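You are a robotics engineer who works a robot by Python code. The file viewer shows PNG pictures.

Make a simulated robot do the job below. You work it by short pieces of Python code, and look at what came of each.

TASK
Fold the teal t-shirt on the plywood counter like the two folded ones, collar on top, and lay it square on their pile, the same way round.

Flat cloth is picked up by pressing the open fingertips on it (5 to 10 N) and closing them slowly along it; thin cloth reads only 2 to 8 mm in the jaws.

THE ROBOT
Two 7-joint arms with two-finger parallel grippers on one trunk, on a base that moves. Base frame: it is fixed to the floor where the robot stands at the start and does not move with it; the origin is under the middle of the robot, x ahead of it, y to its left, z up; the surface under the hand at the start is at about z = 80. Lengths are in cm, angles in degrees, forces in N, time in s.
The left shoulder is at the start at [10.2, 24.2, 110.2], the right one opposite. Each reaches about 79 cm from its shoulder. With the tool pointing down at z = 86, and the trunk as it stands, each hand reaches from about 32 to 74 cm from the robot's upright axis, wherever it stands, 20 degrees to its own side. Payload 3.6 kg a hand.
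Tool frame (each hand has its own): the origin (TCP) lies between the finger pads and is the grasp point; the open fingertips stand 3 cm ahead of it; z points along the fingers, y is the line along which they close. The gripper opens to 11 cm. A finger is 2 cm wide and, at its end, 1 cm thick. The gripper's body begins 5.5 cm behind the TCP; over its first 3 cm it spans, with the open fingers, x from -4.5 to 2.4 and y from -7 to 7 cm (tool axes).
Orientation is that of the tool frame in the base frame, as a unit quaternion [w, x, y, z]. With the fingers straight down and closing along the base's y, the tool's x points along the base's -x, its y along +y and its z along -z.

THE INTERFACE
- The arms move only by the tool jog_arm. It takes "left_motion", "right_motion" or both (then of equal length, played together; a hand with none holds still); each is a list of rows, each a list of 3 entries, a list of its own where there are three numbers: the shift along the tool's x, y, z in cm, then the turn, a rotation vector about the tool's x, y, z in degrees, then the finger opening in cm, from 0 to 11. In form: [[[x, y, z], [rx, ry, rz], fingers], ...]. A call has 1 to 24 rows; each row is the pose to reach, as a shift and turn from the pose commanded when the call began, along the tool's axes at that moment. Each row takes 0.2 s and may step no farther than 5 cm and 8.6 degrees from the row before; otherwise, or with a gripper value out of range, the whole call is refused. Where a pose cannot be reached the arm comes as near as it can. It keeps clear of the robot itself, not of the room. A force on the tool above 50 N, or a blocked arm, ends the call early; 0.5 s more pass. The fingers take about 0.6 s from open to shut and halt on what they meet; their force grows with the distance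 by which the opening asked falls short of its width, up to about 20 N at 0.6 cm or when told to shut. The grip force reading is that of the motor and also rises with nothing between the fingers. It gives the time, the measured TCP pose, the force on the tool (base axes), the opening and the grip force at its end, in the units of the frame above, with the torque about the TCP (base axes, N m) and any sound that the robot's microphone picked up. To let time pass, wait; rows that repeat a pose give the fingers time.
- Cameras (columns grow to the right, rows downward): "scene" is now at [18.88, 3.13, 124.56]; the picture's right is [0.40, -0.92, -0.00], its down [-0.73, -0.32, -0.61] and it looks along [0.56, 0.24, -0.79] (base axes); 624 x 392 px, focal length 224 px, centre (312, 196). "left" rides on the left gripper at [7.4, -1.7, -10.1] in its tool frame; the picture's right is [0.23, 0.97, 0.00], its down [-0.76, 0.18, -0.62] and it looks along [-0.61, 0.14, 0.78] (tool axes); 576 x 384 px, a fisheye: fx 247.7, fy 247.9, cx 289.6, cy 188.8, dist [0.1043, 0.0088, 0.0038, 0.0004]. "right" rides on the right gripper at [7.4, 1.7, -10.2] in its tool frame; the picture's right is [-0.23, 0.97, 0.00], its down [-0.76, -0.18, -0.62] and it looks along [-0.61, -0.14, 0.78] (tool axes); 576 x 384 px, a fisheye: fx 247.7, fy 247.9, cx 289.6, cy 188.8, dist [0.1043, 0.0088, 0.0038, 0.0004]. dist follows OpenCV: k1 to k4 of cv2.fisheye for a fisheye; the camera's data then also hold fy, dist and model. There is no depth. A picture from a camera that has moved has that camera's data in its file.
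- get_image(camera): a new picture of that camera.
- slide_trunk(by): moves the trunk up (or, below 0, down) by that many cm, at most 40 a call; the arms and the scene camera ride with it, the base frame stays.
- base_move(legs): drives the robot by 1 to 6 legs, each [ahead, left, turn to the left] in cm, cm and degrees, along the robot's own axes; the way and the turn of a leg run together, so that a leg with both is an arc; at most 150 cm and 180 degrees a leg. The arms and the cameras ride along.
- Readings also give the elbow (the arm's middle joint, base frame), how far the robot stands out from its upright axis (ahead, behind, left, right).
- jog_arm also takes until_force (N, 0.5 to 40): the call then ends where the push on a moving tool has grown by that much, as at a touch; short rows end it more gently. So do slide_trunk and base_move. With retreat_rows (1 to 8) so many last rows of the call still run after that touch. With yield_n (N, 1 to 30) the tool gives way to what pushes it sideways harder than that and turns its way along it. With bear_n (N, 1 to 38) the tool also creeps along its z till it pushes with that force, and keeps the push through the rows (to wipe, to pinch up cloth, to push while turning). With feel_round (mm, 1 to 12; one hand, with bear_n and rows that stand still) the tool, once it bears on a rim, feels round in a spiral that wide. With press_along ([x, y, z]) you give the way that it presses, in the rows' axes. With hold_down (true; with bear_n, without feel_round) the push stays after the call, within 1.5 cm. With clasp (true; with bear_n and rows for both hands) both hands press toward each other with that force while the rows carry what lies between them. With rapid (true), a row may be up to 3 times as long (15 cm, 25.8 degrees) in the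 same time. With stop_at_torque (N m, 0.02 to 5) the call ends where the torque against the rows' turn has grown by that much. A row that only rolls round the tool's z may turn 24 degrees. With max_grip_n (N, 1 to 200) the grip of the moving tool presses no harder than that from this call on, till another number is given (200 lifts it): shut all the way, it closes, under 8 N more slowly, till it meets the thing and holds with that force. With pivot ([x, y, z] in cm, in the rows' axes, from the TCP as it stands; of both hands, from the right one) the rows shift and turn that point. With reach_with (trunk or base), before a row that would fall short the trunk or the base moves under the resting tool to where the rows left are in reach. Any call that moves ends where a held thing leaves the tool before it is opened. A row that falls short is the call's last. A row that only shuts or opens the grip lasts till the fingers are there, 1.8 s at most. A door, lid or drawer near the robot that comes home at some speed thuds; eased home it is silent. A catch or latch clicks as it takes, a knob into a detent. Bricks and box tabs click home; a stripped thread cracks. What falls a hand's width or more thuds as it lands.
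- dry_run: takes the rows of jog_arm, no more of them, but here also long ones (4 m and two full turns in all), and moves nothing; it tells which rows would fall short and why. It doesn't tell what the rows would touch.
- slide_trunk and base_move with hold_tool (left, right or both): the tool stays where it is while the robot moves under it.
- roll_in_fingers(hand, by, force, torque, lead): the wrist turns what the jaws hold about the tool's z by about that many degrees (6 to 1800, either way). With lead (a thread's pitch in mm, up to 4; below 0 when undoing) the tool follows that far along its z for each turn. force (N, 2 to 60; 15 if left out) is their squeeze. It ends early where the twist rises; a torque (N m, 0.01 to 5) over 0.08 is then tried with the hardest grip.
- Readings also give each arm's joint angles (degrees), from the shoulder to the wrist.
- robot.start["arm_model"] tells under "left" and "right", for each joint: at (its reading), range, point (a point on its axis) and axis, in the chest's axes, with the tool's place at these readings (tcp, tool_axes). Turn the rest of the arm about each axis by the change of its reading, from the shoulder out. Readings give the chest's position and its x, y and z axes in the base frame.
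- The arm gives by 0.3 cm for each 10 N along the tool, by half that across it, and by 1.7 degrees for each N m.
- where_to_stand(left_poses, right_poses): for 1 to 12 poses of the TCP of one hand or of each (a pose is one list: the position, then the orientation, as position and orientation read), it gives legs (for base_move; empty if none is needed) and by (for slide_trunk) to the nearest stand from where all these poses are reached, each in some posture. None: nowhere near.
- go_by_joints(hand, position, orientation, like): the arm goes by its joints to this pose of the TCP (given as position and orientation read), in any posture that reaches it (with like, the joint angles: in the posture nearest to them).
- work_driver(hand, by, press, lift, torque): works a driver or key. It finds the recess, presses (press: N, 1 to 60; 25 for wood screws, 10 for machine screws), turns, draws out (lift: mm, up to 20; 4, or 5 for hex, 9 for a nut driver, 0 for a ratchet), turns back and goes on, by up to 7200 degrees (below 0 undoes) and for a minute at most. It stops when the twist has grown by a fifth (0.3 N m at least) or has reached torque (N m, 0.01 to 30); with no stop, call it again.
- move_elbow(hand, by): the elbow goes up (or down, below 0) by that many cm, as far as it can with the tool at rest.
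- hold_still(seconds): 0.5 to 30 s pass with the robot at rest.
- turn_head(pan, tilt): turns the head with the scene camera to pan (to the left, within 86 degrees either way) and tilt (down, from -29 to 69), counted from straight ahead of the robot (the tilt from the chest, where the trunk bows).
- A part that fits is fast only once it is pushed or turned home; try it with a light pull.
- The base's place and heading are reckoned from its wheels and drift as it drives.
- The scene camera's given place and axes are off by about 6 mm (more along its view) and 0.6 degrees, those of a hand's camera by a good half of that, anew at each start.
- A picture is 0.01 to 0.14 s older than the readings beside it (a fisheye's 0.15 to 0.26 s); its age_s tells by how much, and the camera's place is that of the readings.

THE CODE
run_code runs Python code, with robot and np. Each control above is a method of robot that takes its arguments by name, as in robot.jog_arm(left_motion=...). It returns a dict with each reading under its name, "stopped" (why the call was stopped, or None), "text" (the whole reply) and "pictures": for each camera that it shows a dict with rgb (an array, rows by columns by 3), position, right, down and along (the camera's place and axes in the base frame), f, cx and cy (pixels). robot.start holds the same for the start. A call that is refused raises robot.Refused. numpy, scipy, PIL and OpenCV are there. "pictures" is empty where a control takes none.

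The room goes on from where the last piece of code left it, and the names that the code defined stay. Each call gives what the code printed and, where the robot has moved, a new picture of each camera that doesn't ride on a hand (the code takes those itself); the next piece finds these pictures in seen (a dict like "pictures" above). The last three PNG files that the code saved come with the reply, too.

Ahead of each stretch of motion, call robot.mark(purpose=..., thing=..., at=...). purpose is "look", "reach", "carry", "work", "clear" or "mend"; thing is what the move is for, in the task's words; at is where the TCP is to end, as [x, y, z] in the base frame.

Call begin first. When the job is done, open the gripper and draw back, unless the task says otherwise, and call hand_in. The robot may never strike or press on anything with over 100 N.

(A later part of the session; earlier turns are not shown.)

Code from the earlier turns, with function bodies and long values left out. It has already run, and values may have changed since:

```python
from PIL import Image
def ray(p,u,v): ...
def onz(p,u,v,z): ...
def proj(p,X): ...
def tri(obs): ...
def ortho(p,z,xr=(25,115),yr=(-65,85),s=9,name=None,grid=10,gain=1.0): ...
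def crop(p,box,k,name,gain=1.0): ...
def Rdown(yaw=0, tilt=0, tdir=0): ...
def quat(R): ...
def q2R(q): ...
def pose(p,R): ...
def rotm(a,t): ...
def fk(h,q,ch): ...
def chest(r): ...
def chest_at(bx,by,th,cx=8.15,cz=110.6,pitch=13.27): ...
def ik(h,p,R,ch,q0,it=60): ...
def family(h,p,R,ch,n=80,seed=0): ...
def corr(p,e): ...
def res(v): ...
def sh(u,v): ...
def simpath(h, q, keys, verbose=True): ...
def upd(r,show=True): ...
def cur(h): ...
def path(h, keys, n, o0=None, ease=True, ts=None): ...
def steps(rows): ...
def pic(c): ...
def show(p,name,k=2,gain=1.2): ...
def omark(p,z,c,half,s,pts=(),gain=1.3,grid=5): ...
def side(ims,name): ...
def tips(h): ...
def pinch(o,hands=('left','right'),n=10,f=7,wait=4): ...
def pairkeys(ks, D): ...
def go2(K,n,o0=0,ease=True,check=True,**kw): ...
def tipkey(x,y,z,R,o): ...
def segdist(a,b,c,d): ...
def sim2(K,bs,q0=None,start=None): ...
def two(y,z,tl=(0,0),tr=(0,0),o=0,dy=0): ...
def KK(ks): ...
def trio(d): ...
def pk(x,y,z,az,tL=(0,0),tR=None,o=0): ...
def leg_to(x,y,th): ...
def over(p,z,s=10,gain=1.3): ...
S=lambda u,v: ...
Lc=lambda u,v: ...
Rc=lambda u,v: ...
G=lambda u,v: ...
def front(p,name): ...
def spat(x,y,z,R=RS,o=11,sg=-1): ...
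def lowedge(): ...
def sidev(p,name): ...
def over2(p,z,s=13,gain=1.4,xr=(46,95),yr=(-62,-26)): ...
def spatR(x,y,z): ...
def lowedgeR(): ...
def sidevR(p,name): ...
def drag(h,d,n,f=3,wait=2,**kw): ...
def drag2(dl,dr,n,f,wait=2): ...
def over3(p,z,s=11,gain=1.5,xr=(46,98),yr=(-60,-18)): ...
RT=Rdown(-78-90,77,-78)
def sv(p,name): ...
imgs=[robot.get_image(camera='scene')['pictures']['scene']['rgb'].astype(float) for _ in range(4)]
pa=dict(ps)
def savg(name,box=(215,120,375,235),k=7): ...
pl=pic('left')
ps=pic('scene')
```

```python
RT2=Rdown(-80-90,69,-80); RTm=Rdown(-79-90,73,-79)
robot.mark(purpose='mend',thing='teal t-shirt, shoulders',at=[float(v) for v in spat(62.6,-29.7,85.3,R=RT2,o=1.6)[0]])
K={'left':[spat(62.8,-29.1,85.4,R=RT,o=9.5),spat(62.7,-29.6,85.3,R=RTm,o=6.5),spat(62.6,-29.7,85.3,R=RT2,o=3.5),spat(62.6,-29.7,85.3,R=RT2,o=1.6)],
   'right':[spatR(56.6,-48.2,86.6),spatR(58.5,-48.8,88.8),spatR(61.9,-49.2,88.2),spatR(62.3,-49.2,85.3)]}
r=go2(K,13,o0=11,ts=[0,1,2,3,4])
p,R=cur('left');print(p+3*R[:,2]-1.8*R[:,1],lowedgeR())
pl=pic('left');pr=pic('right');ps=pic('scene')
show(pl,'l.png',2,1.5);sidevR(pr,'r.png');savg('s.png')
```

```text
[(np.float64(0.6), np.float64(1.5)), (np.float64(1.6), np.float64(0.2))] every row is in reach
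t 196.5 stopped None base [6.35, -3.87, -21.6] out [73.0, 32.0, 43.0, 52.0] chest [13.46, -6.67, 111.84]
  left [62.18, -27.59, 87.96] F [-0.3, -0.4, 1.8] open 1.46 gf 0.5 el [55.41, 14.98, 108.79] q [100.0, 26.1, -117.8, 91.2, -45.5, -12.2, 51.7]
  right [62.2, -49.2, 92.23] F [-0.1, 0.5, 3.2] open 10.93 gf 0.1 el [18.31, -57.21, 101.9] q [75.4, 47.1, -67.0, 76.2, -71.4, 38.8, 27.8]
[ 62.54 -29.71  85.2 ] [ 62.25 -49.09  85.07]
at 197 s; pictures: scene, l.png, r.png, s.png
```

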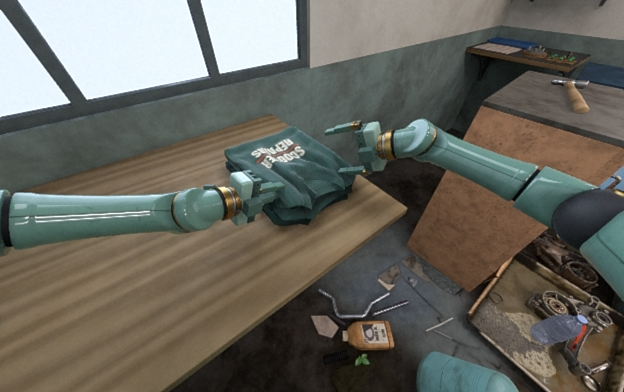

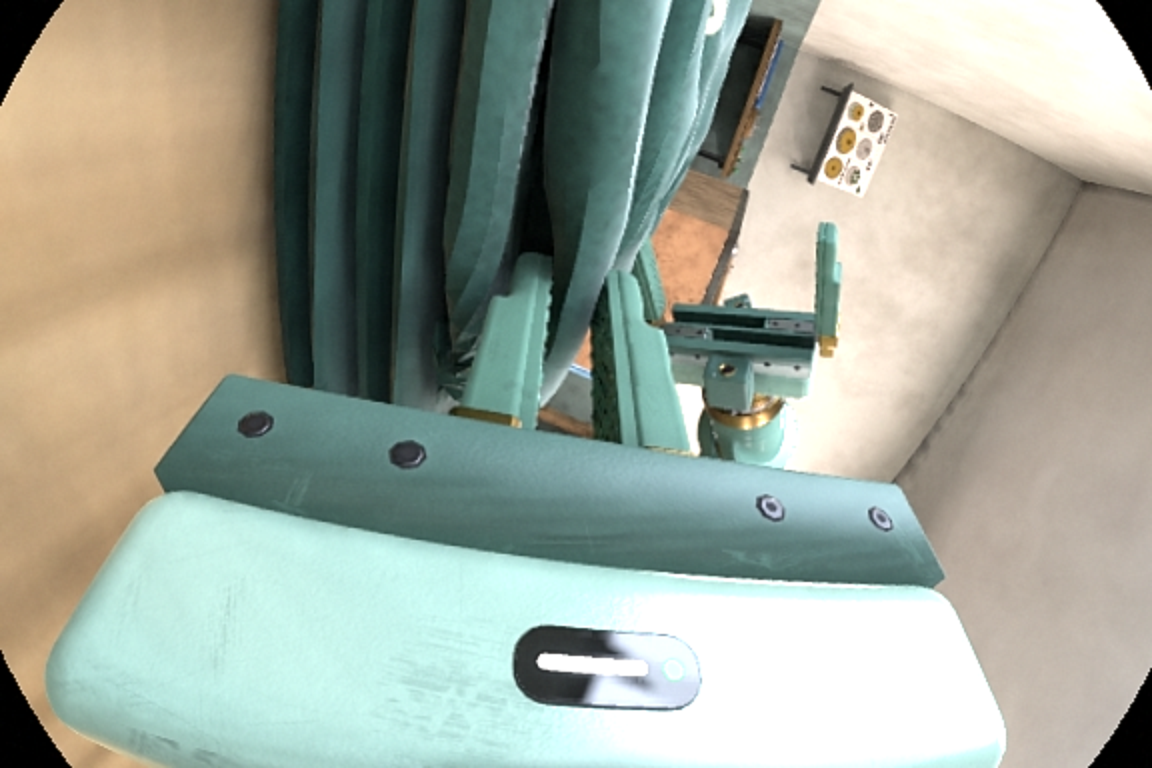

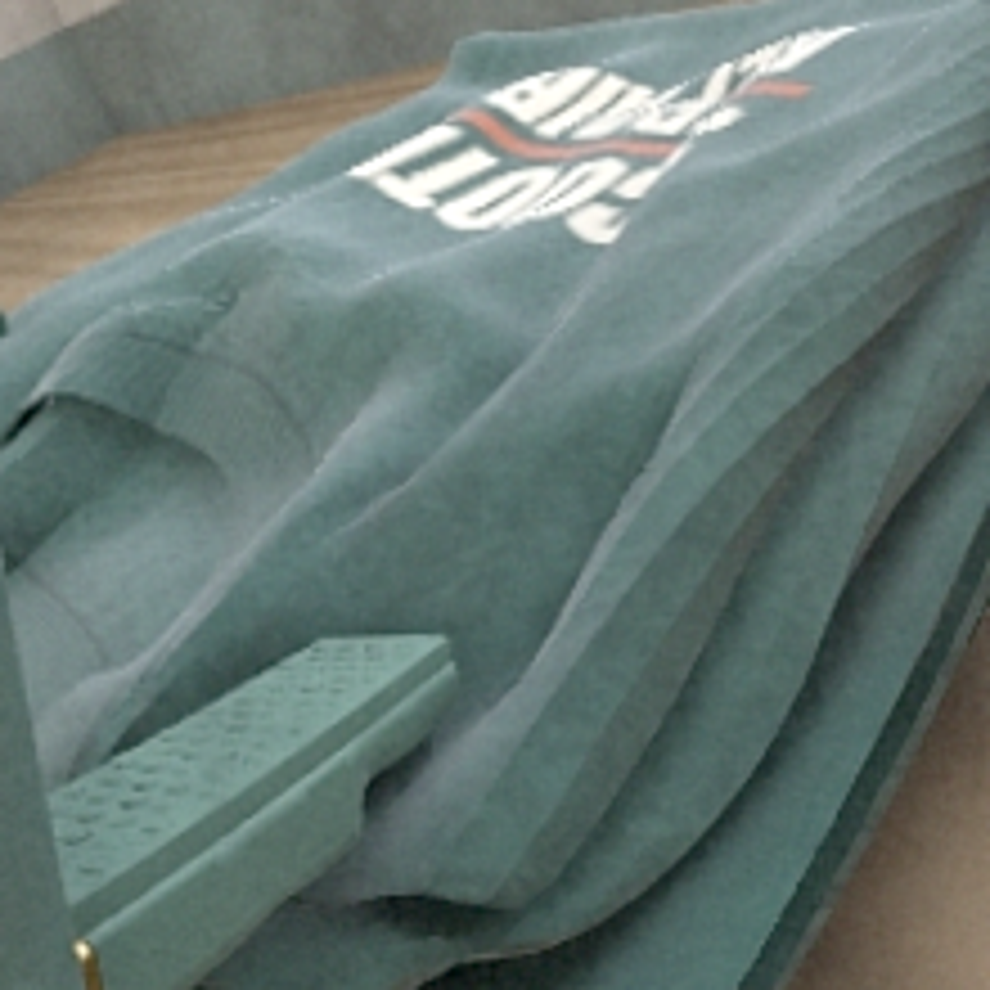

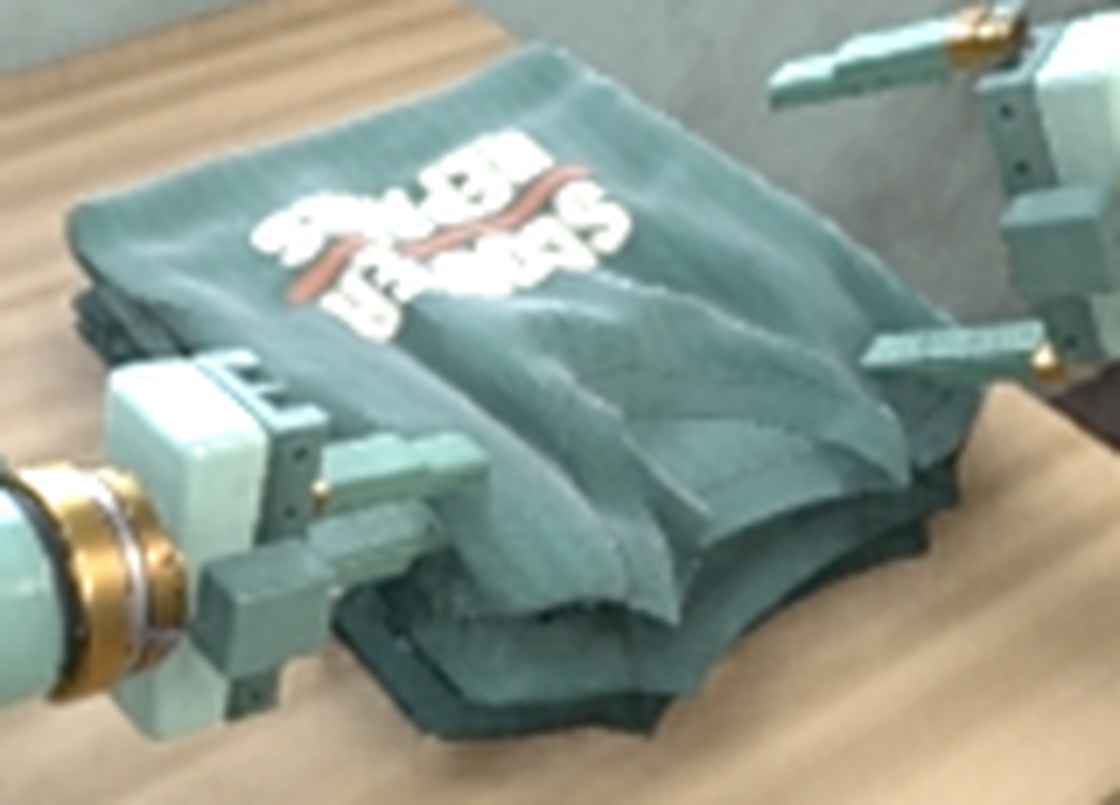

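```python
robot.mark(purpose='mend',thing='teal t-shirt, shoulders',at=[62.0,-51.4,92.1])
p,R=cur('left')
r=upd(robot.jog_arm(left_motion=[[[0,-0.25,0],[0,0,0],0.6],[[0,-0.45,0],[0,0,0],0],[[0,-0.45,0],[0,0,0],0]]),False)
print(r['left_opening'],r['left_gripper_force'],r['left_force'],r['right_force'])
r=drag('right',[-0.2,-2.2,0],6,f=3,wait=1)
print(lowedgeR())
pl=pic('left');pr=pic('right');ps=pic('scene')
sidevR(pr,'r.png');savg('s.png')
side([over3(ps,86,s=16,xr=(48,96),yr=(-58,-18),gain=1.6),over3(pr,85,s=16,xr=(48,96),yr=(-60,-30),gain=1.8)],'o.png')
```

```text
0.4 19.7 [0.0, -0.6, 1.9] [-0.3, 0.5, 3.2]
t 199.3 stopped None base [6.34, -3.87, -21.6] out [73.0, 32.0, 43.0, 52.0] chest [13.46, -6.66, 111.83]
  left [62.13, -27.38, 87.56] F [0.0, -0.6, 1.9] open 0.4 gf 19.8 el [55.29, 15.2, 108.4] q [99.2, 26.4, -117.4, 91.2, -46.0, -12.2, 51.5]
  right [61.95, -51.29, 92.27] F [0.4, 2.0, 2.4] open 10.93 gf 0.2 el [18.19, -57.19, 101.82] q [74.9, 47.2, -65.0, 72.4, -69.0, 42.8, 22.0]
[ 62.   -51.16  85.11]
at 200 s; pictures: scene, r.png, s.png, o.png
```

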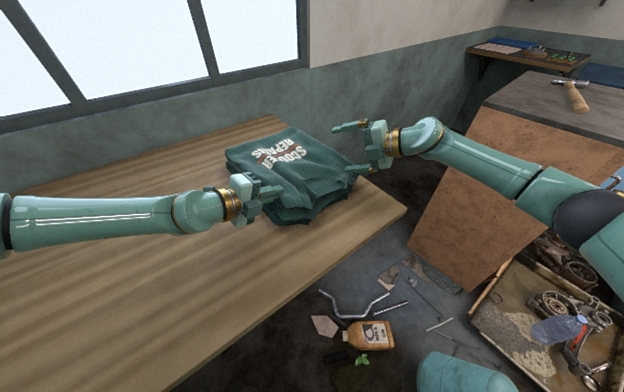

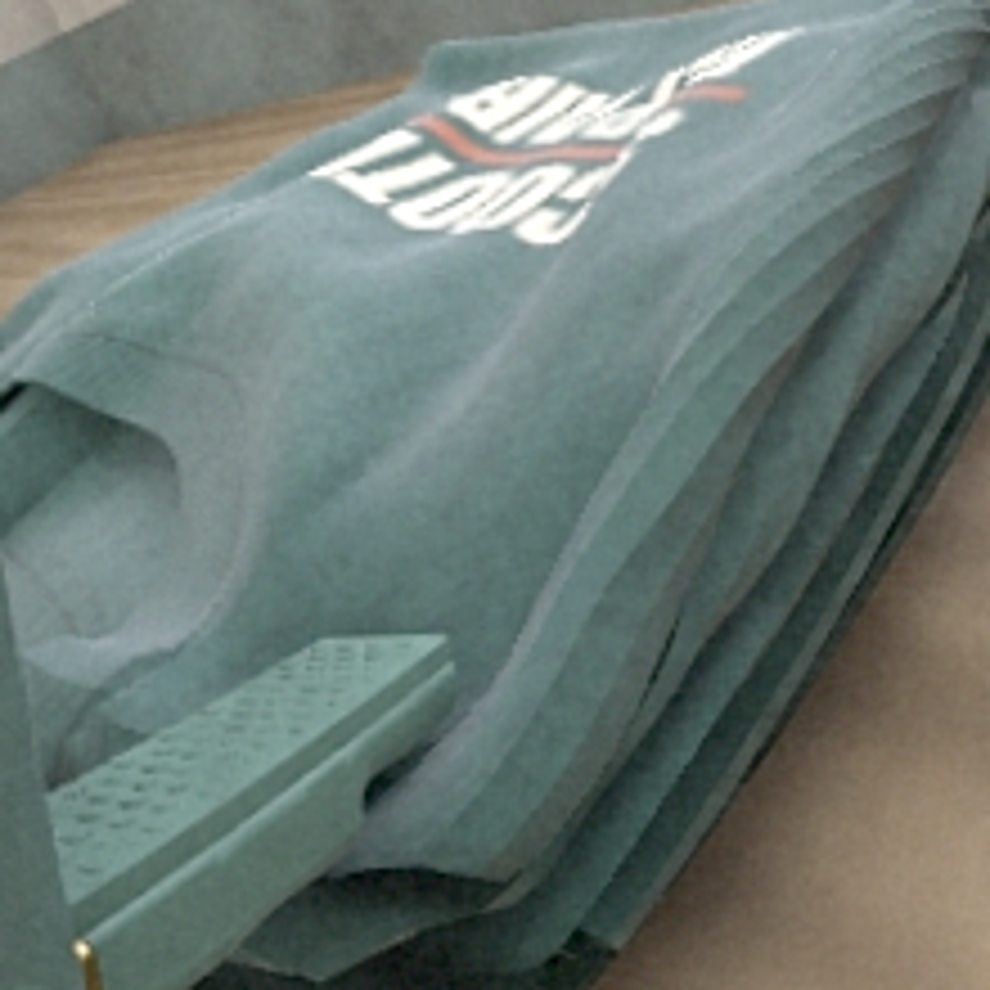

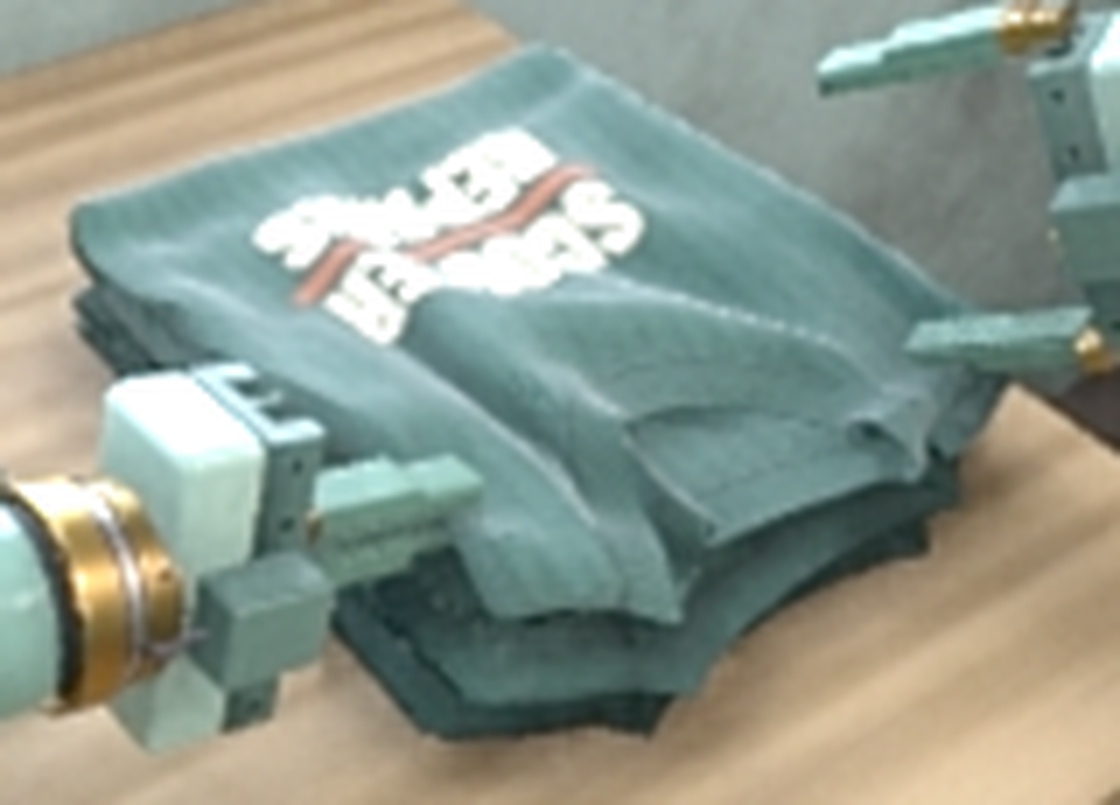

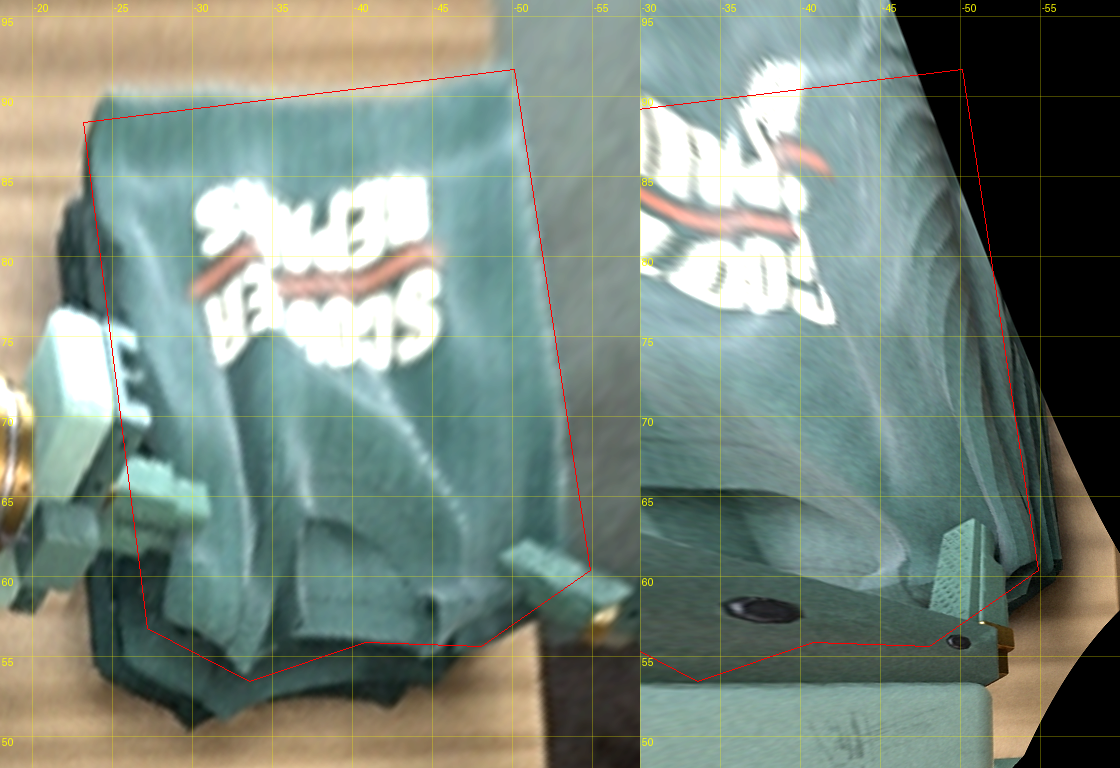

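```python
p,R=cur('left')
robot.mark(purpose='mend',thing='teal t-shirt, shoulders',at=[float(v) for v in p+[0,2.8,0.7]])
r=go2({'left':[(p+[0,0.6,0.7],R,0),(p+[0,2.8,0.7],R,0)]},7,o0=0)
pl=pic('left');pr=pic('right');ps=pic('scene')
show(pl,'l.png',2,1.5);savg('s.png')
side([over3(ps,86,s=16,xr=(48,96),yr=(-58,-18),gain=1.6),over3(pl,84.5,s=16,xr=(48,96),yr=(-45,-15),gain=1.8)],'o.png')
```

```text
[(np.float64(0.6), np.float64(0.0))] every row is in reach
t 202.4 stopped None base [6.34, -3.87, -21.6] out [73.0, 32.0, 46.0, 52.0] chest [13.46, -6.65, 111.83]
  left [62.07, -24.6, 88.28] F [0.0, -1.0, 1.7] open 0.4 gf 19.8 el [55.2, 17.98, 109.12] q [100.4, 31.6, -117.7, 96.2, -46.5, -11.7, 50.2]
  right [61.94, -51.3, 92.27] F [0.4, 2.0, 2.6] open 10.93 gf 0.1 el [18.19, -57.19, 101.82] q [74.9, 47.2, -65.0, 72.4, -69.1, 42.8, 22.1]
at 203 s; pictures: scene, l.png, s.png, o.png
```

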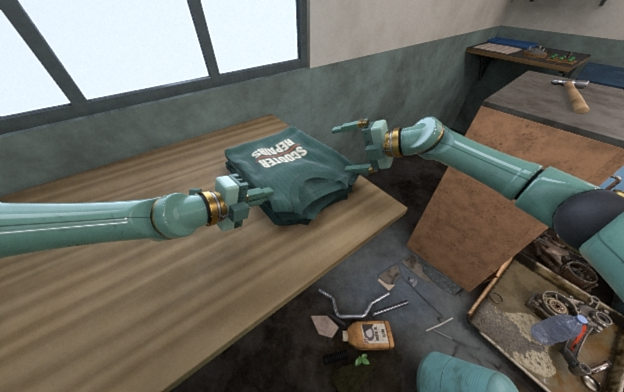

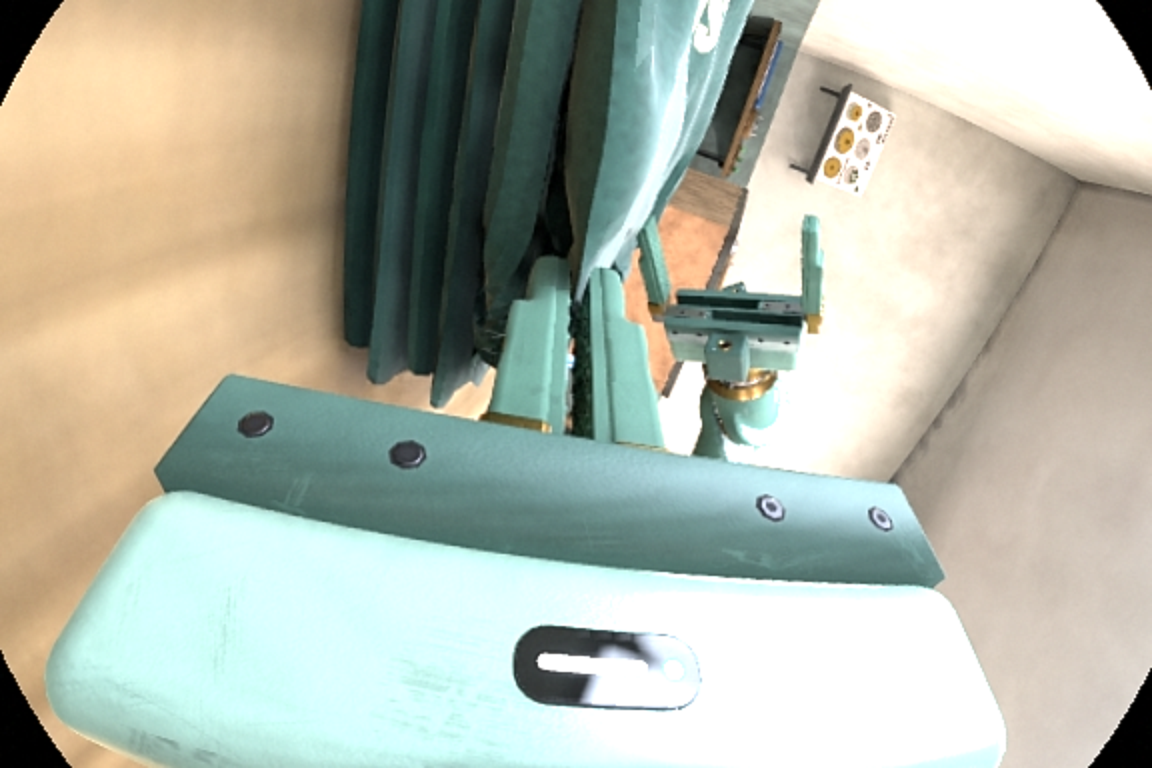

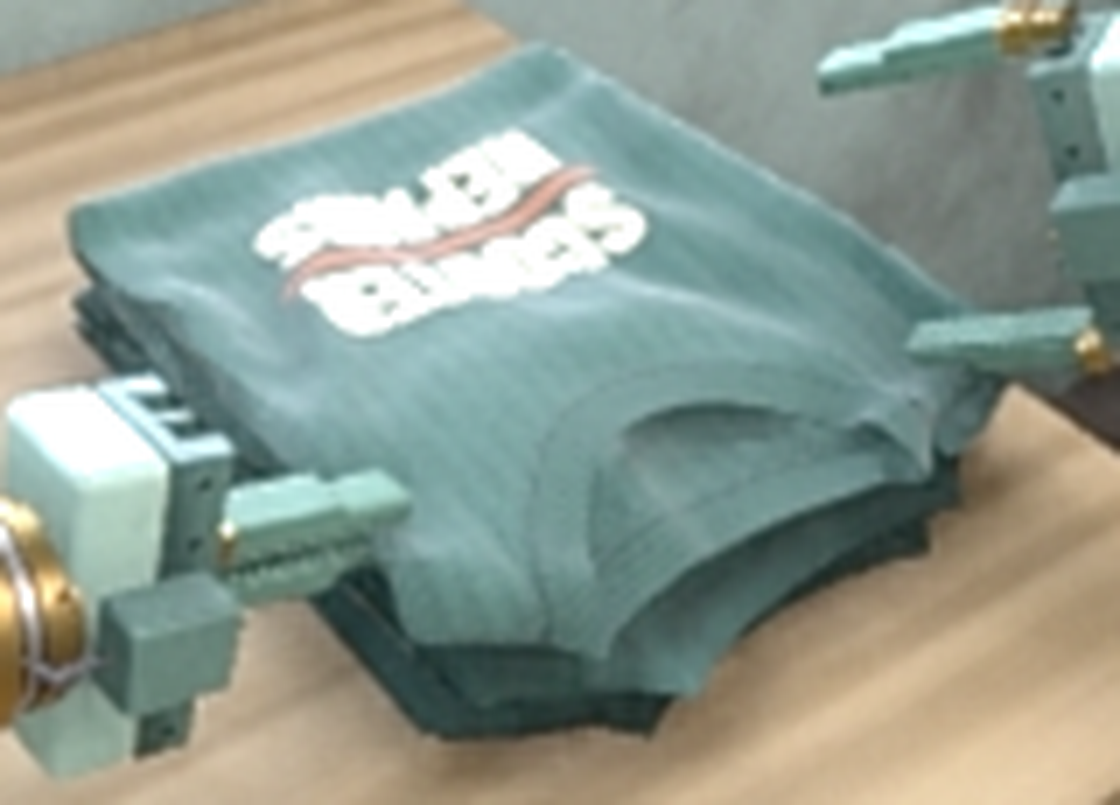

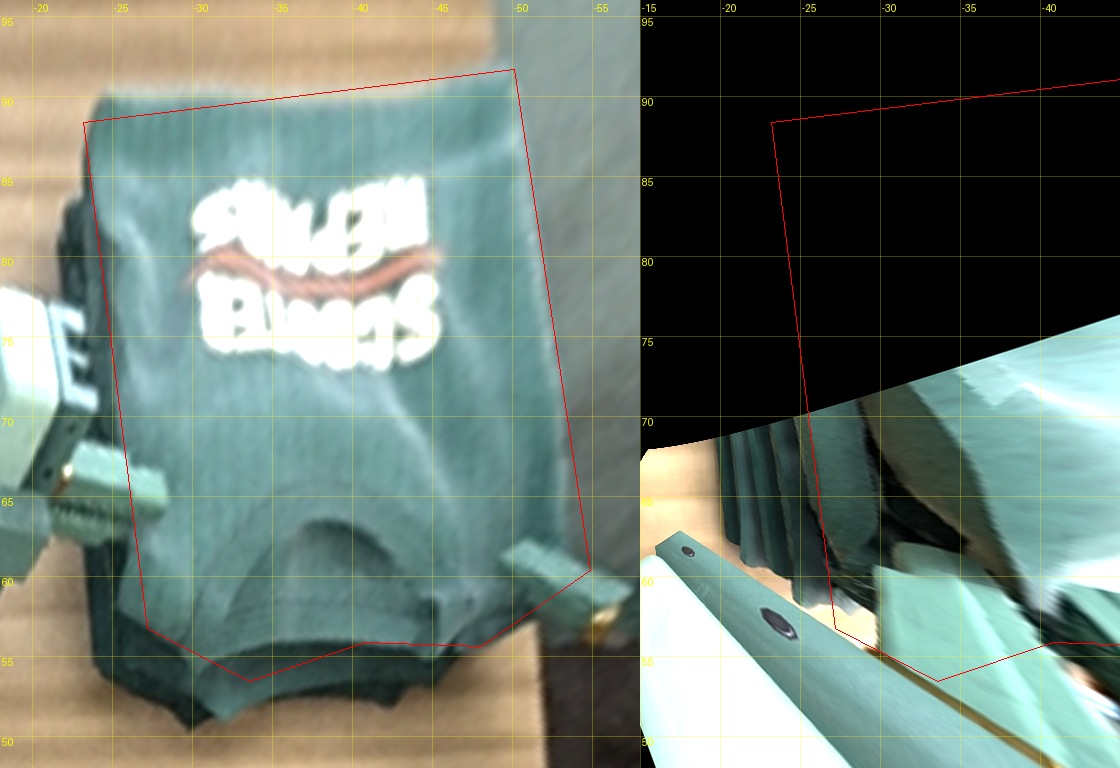

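```python
p,R=cur('left');q,Q=cur('right')
RLe=Rdown(-50-90,60,-50);RRe=Rdown(120,55,30)
robot.mark(purpose='clear',thing='teal t-shirt',at=[54,-10,100])
K={'left':[(p+[0,0,0.6],R,2.6),(p+[-0.2,1.2,0.5],R,3.0),(p+[-0.8,4.5,0.8],R,4),(np.array([58.5,-15,93.5]),Rdown(-68-90,65,-68),8),(np.array([54,-10,100]),RLe,11)],
   'right':[(q,Q,11),(q,Q,11),(q+[-0.1,-0.1,1.6],Q,11),(q+[-4,-2.5,7],Rdown(120,61,30),11),(np.array([52,-57,104]),RRe,11)]}
r=go2(K,19,o0={'left':0.4,'right':11},ts=[0,2,3.5,6,9,12.5])
pl=pic('left');pr=pic('right');ps=pic('scene')
side([show(pl,'l.png',2,1.4).rotate(90,expand=True),show(pr,'r.png',2,1.5).rotate(-90,expand=True)],'l.png');savg('s.png')
side([over3(ps,86,s=13,xr=(46,98),yr=(-60,-18),gain=1.6),over3(pl,85,s=13,gain=1.6),over3(pr,85,s=13,gain=1.8)],'o.png')
```

```text
[(np.float64(2.2), np.float64(4.3)), (np.float64(2.3), np.float64(1.4))] left hand would fall short: row 18, 19 (row 18: joint 4 at its end (1 is at the shoulder); short by 1.1 cm and 2.0 degrees; the last pose is in reach with the trunk moved by 5.0 cm; with reach_with the robot looks for a place from which the rows are in reach)
at 204 s; pictures: scene, l.png, s.png, o.png
```

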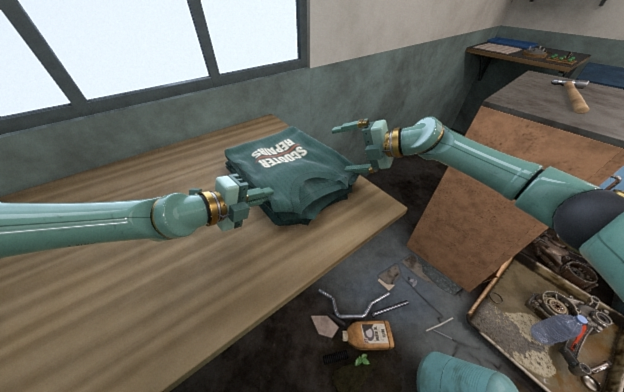

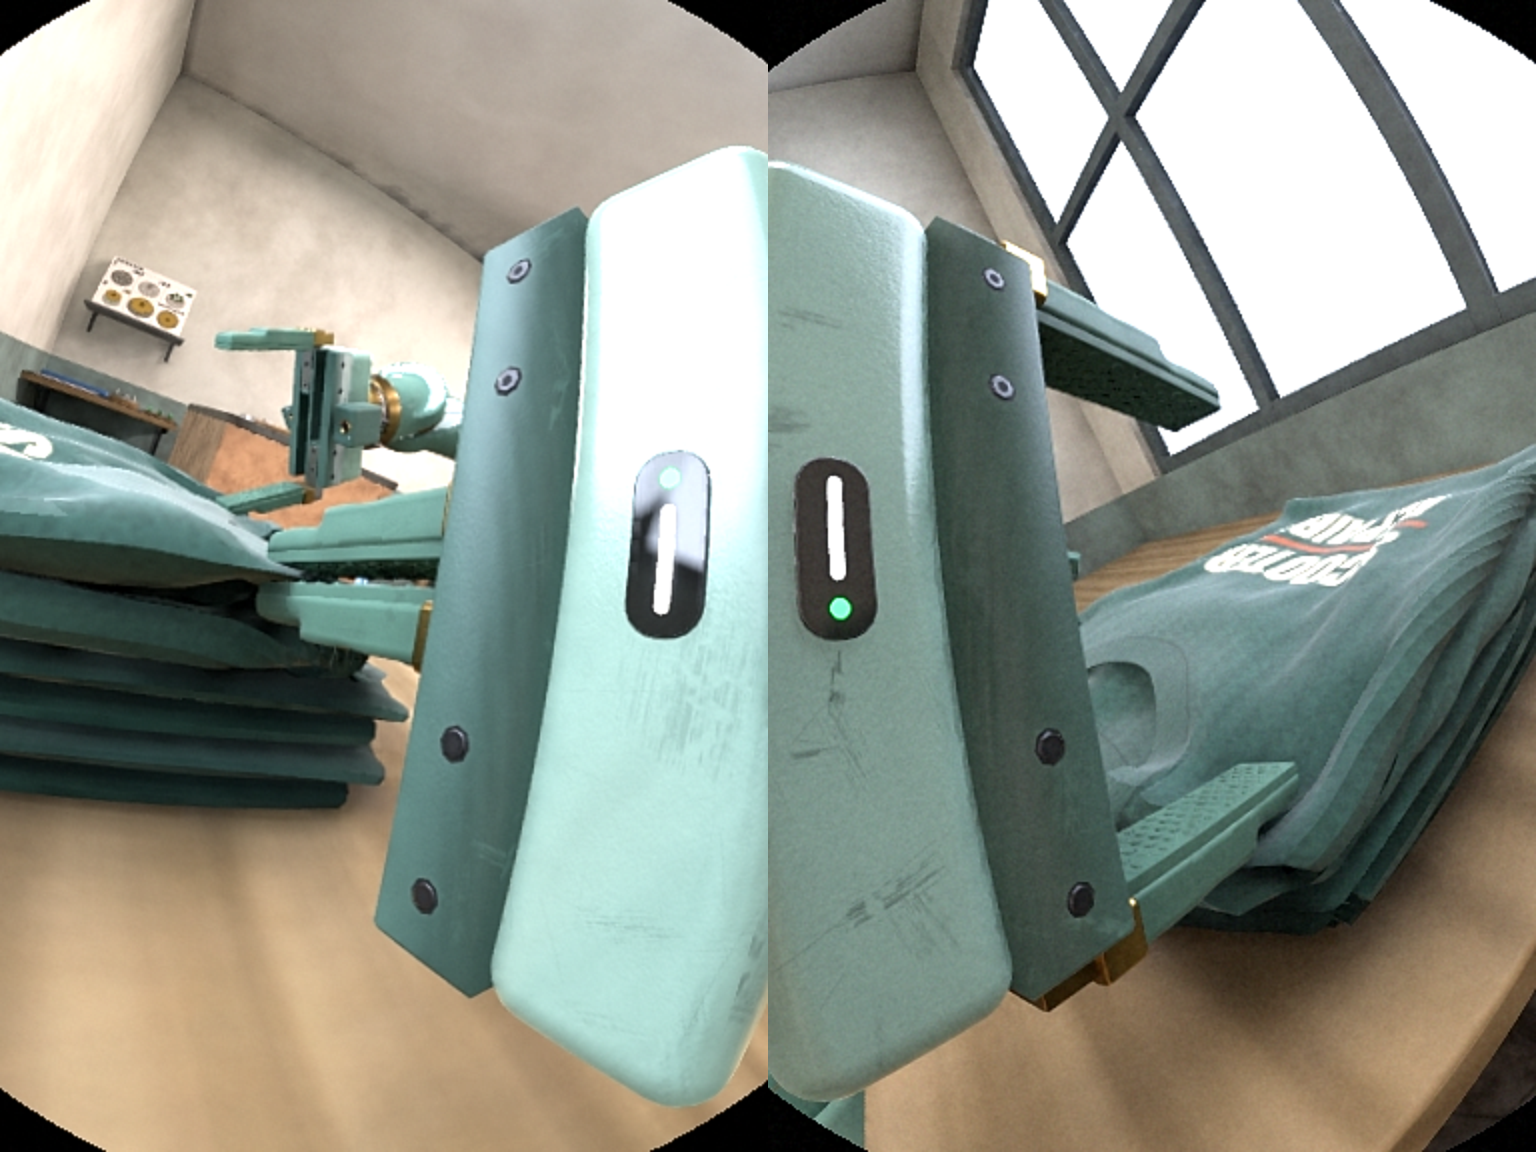

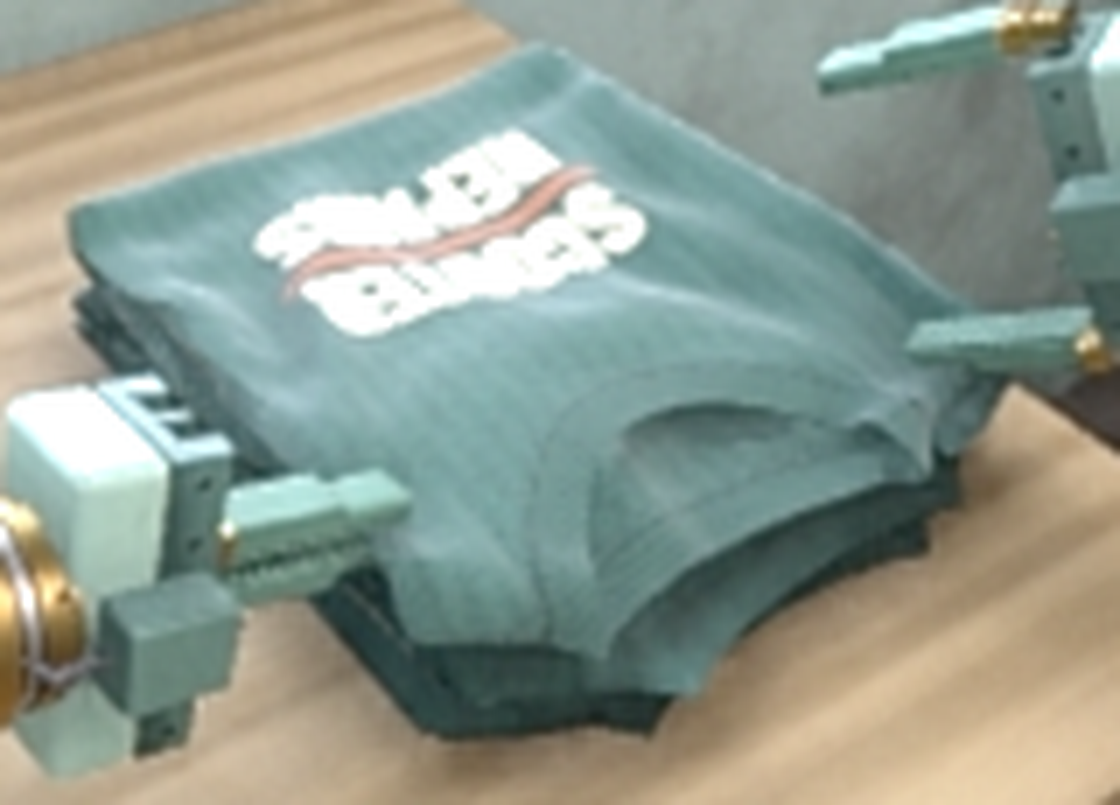

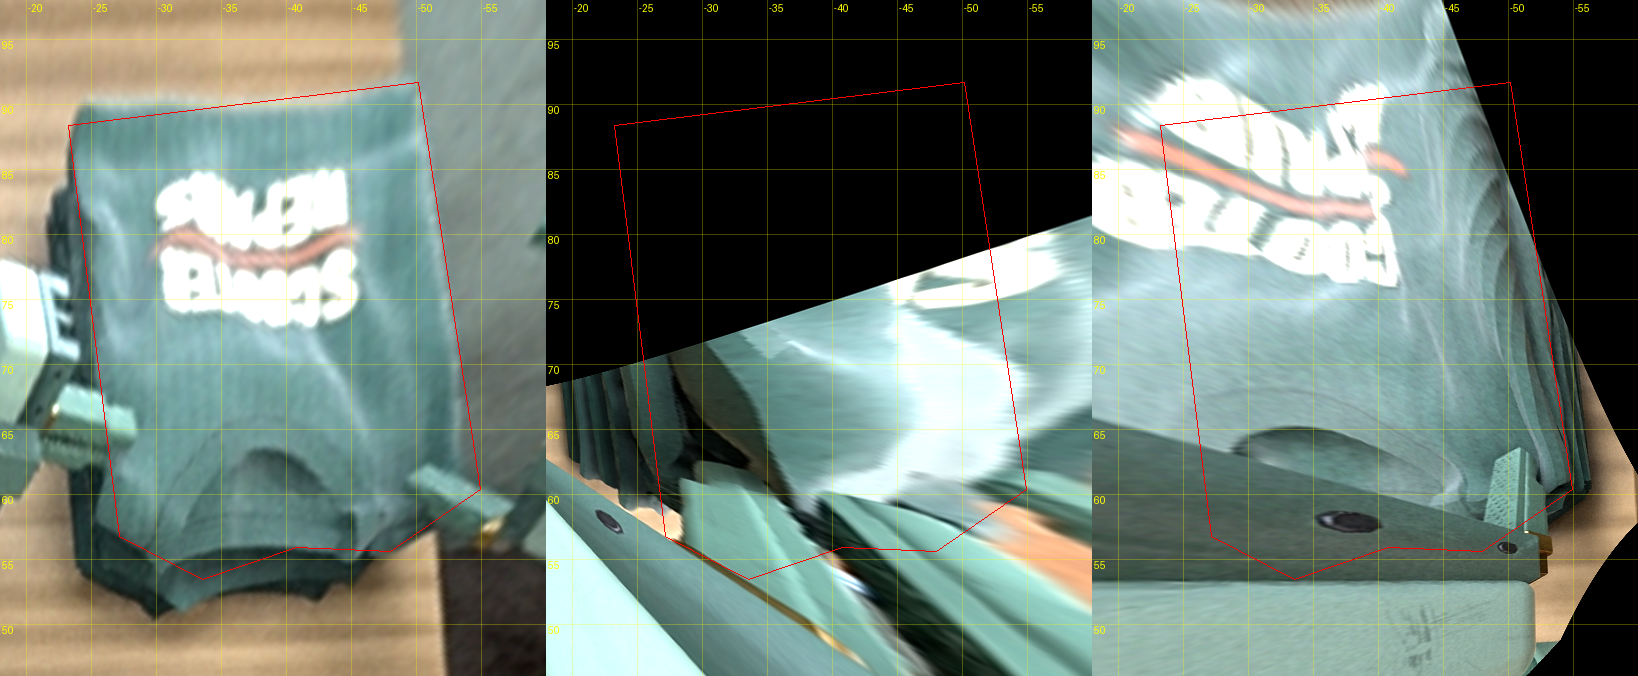

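```python
p,R=cur('left');q,Q=cur('right')
RLe=Rdown(-60-90,52,-60);RRe=Rdown(120,52,30)
robot.mark(purpose='clear',thing='teal t-shirt',at=[59,-11,101])
K={'left':[(p+[0,0,0.6],R,2.6),(p+[-0.2,1.2,0.5],R,3.0),(p+[-0.5,4.5,0.8],R,4),(np.array([60.5,-15,94]),Rdown(-71-90,61,-71),8),(np.array([59,-11,101]),RLe,11)],
   'right':[(q,Q,11),(q,Q,11),(q+[-0.1,-0.1,1.6],Q,11),(q+[-3.5,-2.5,7],Rdown(120,60,30),11),(np.array([53,-57,105]),RRe,11)]}
r=go2(K,19,o0={'left':0.4,'right':11},ts=[0,2,3.5,6,9,12.5])
if r:
    pl=pic('left');pr=pic('right');ps=pic('scene')
    side([show(pl,'l.png',2,1.4).rotate(90,expand=True),show(pr,'r.png',2,1.5).rotate(-90,expand=True)],'l.png');savg('s.png')
    side([over3(ps,86,s=13,xr=(46,98),yr=(-60,-18),gain=1.6),over3(pl,85,s=13,gain=1.6),over3(pr,85,s=13,gain=1.8)],'o.png')
```

```text
[(np.float64(2.2), np.float64(3.3)), (np.float64(2.2), np.float64(1.8))] every row is in reach
t 208.7 stopped None base [6.34, -3.87, -21.6] out [68.0, 32.0, 50.0, 57.0] chest [13.47, -6.67, 111.82]
  left [58.96, -10.99, 100.97] F [0.2, -0.3, 0.9] open 10.86 gf 0.0 el [47.8, 25.6, 129.11] q [152.2, 39.2, -146.6, 131.0, 38.1, -25.9, 11.7]
  right [53.05, -57.0, 104.92] F [-0.2, -0.2, 0.2] open 11.0 gf 0.0 el [12.0, -60.71, 110.91] q [97.8, 63.2, -73.5, 83.7, -83.2, 68.5, 33.9]
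at 209 s; pictures: scene, l.png, s.png, o.png
```

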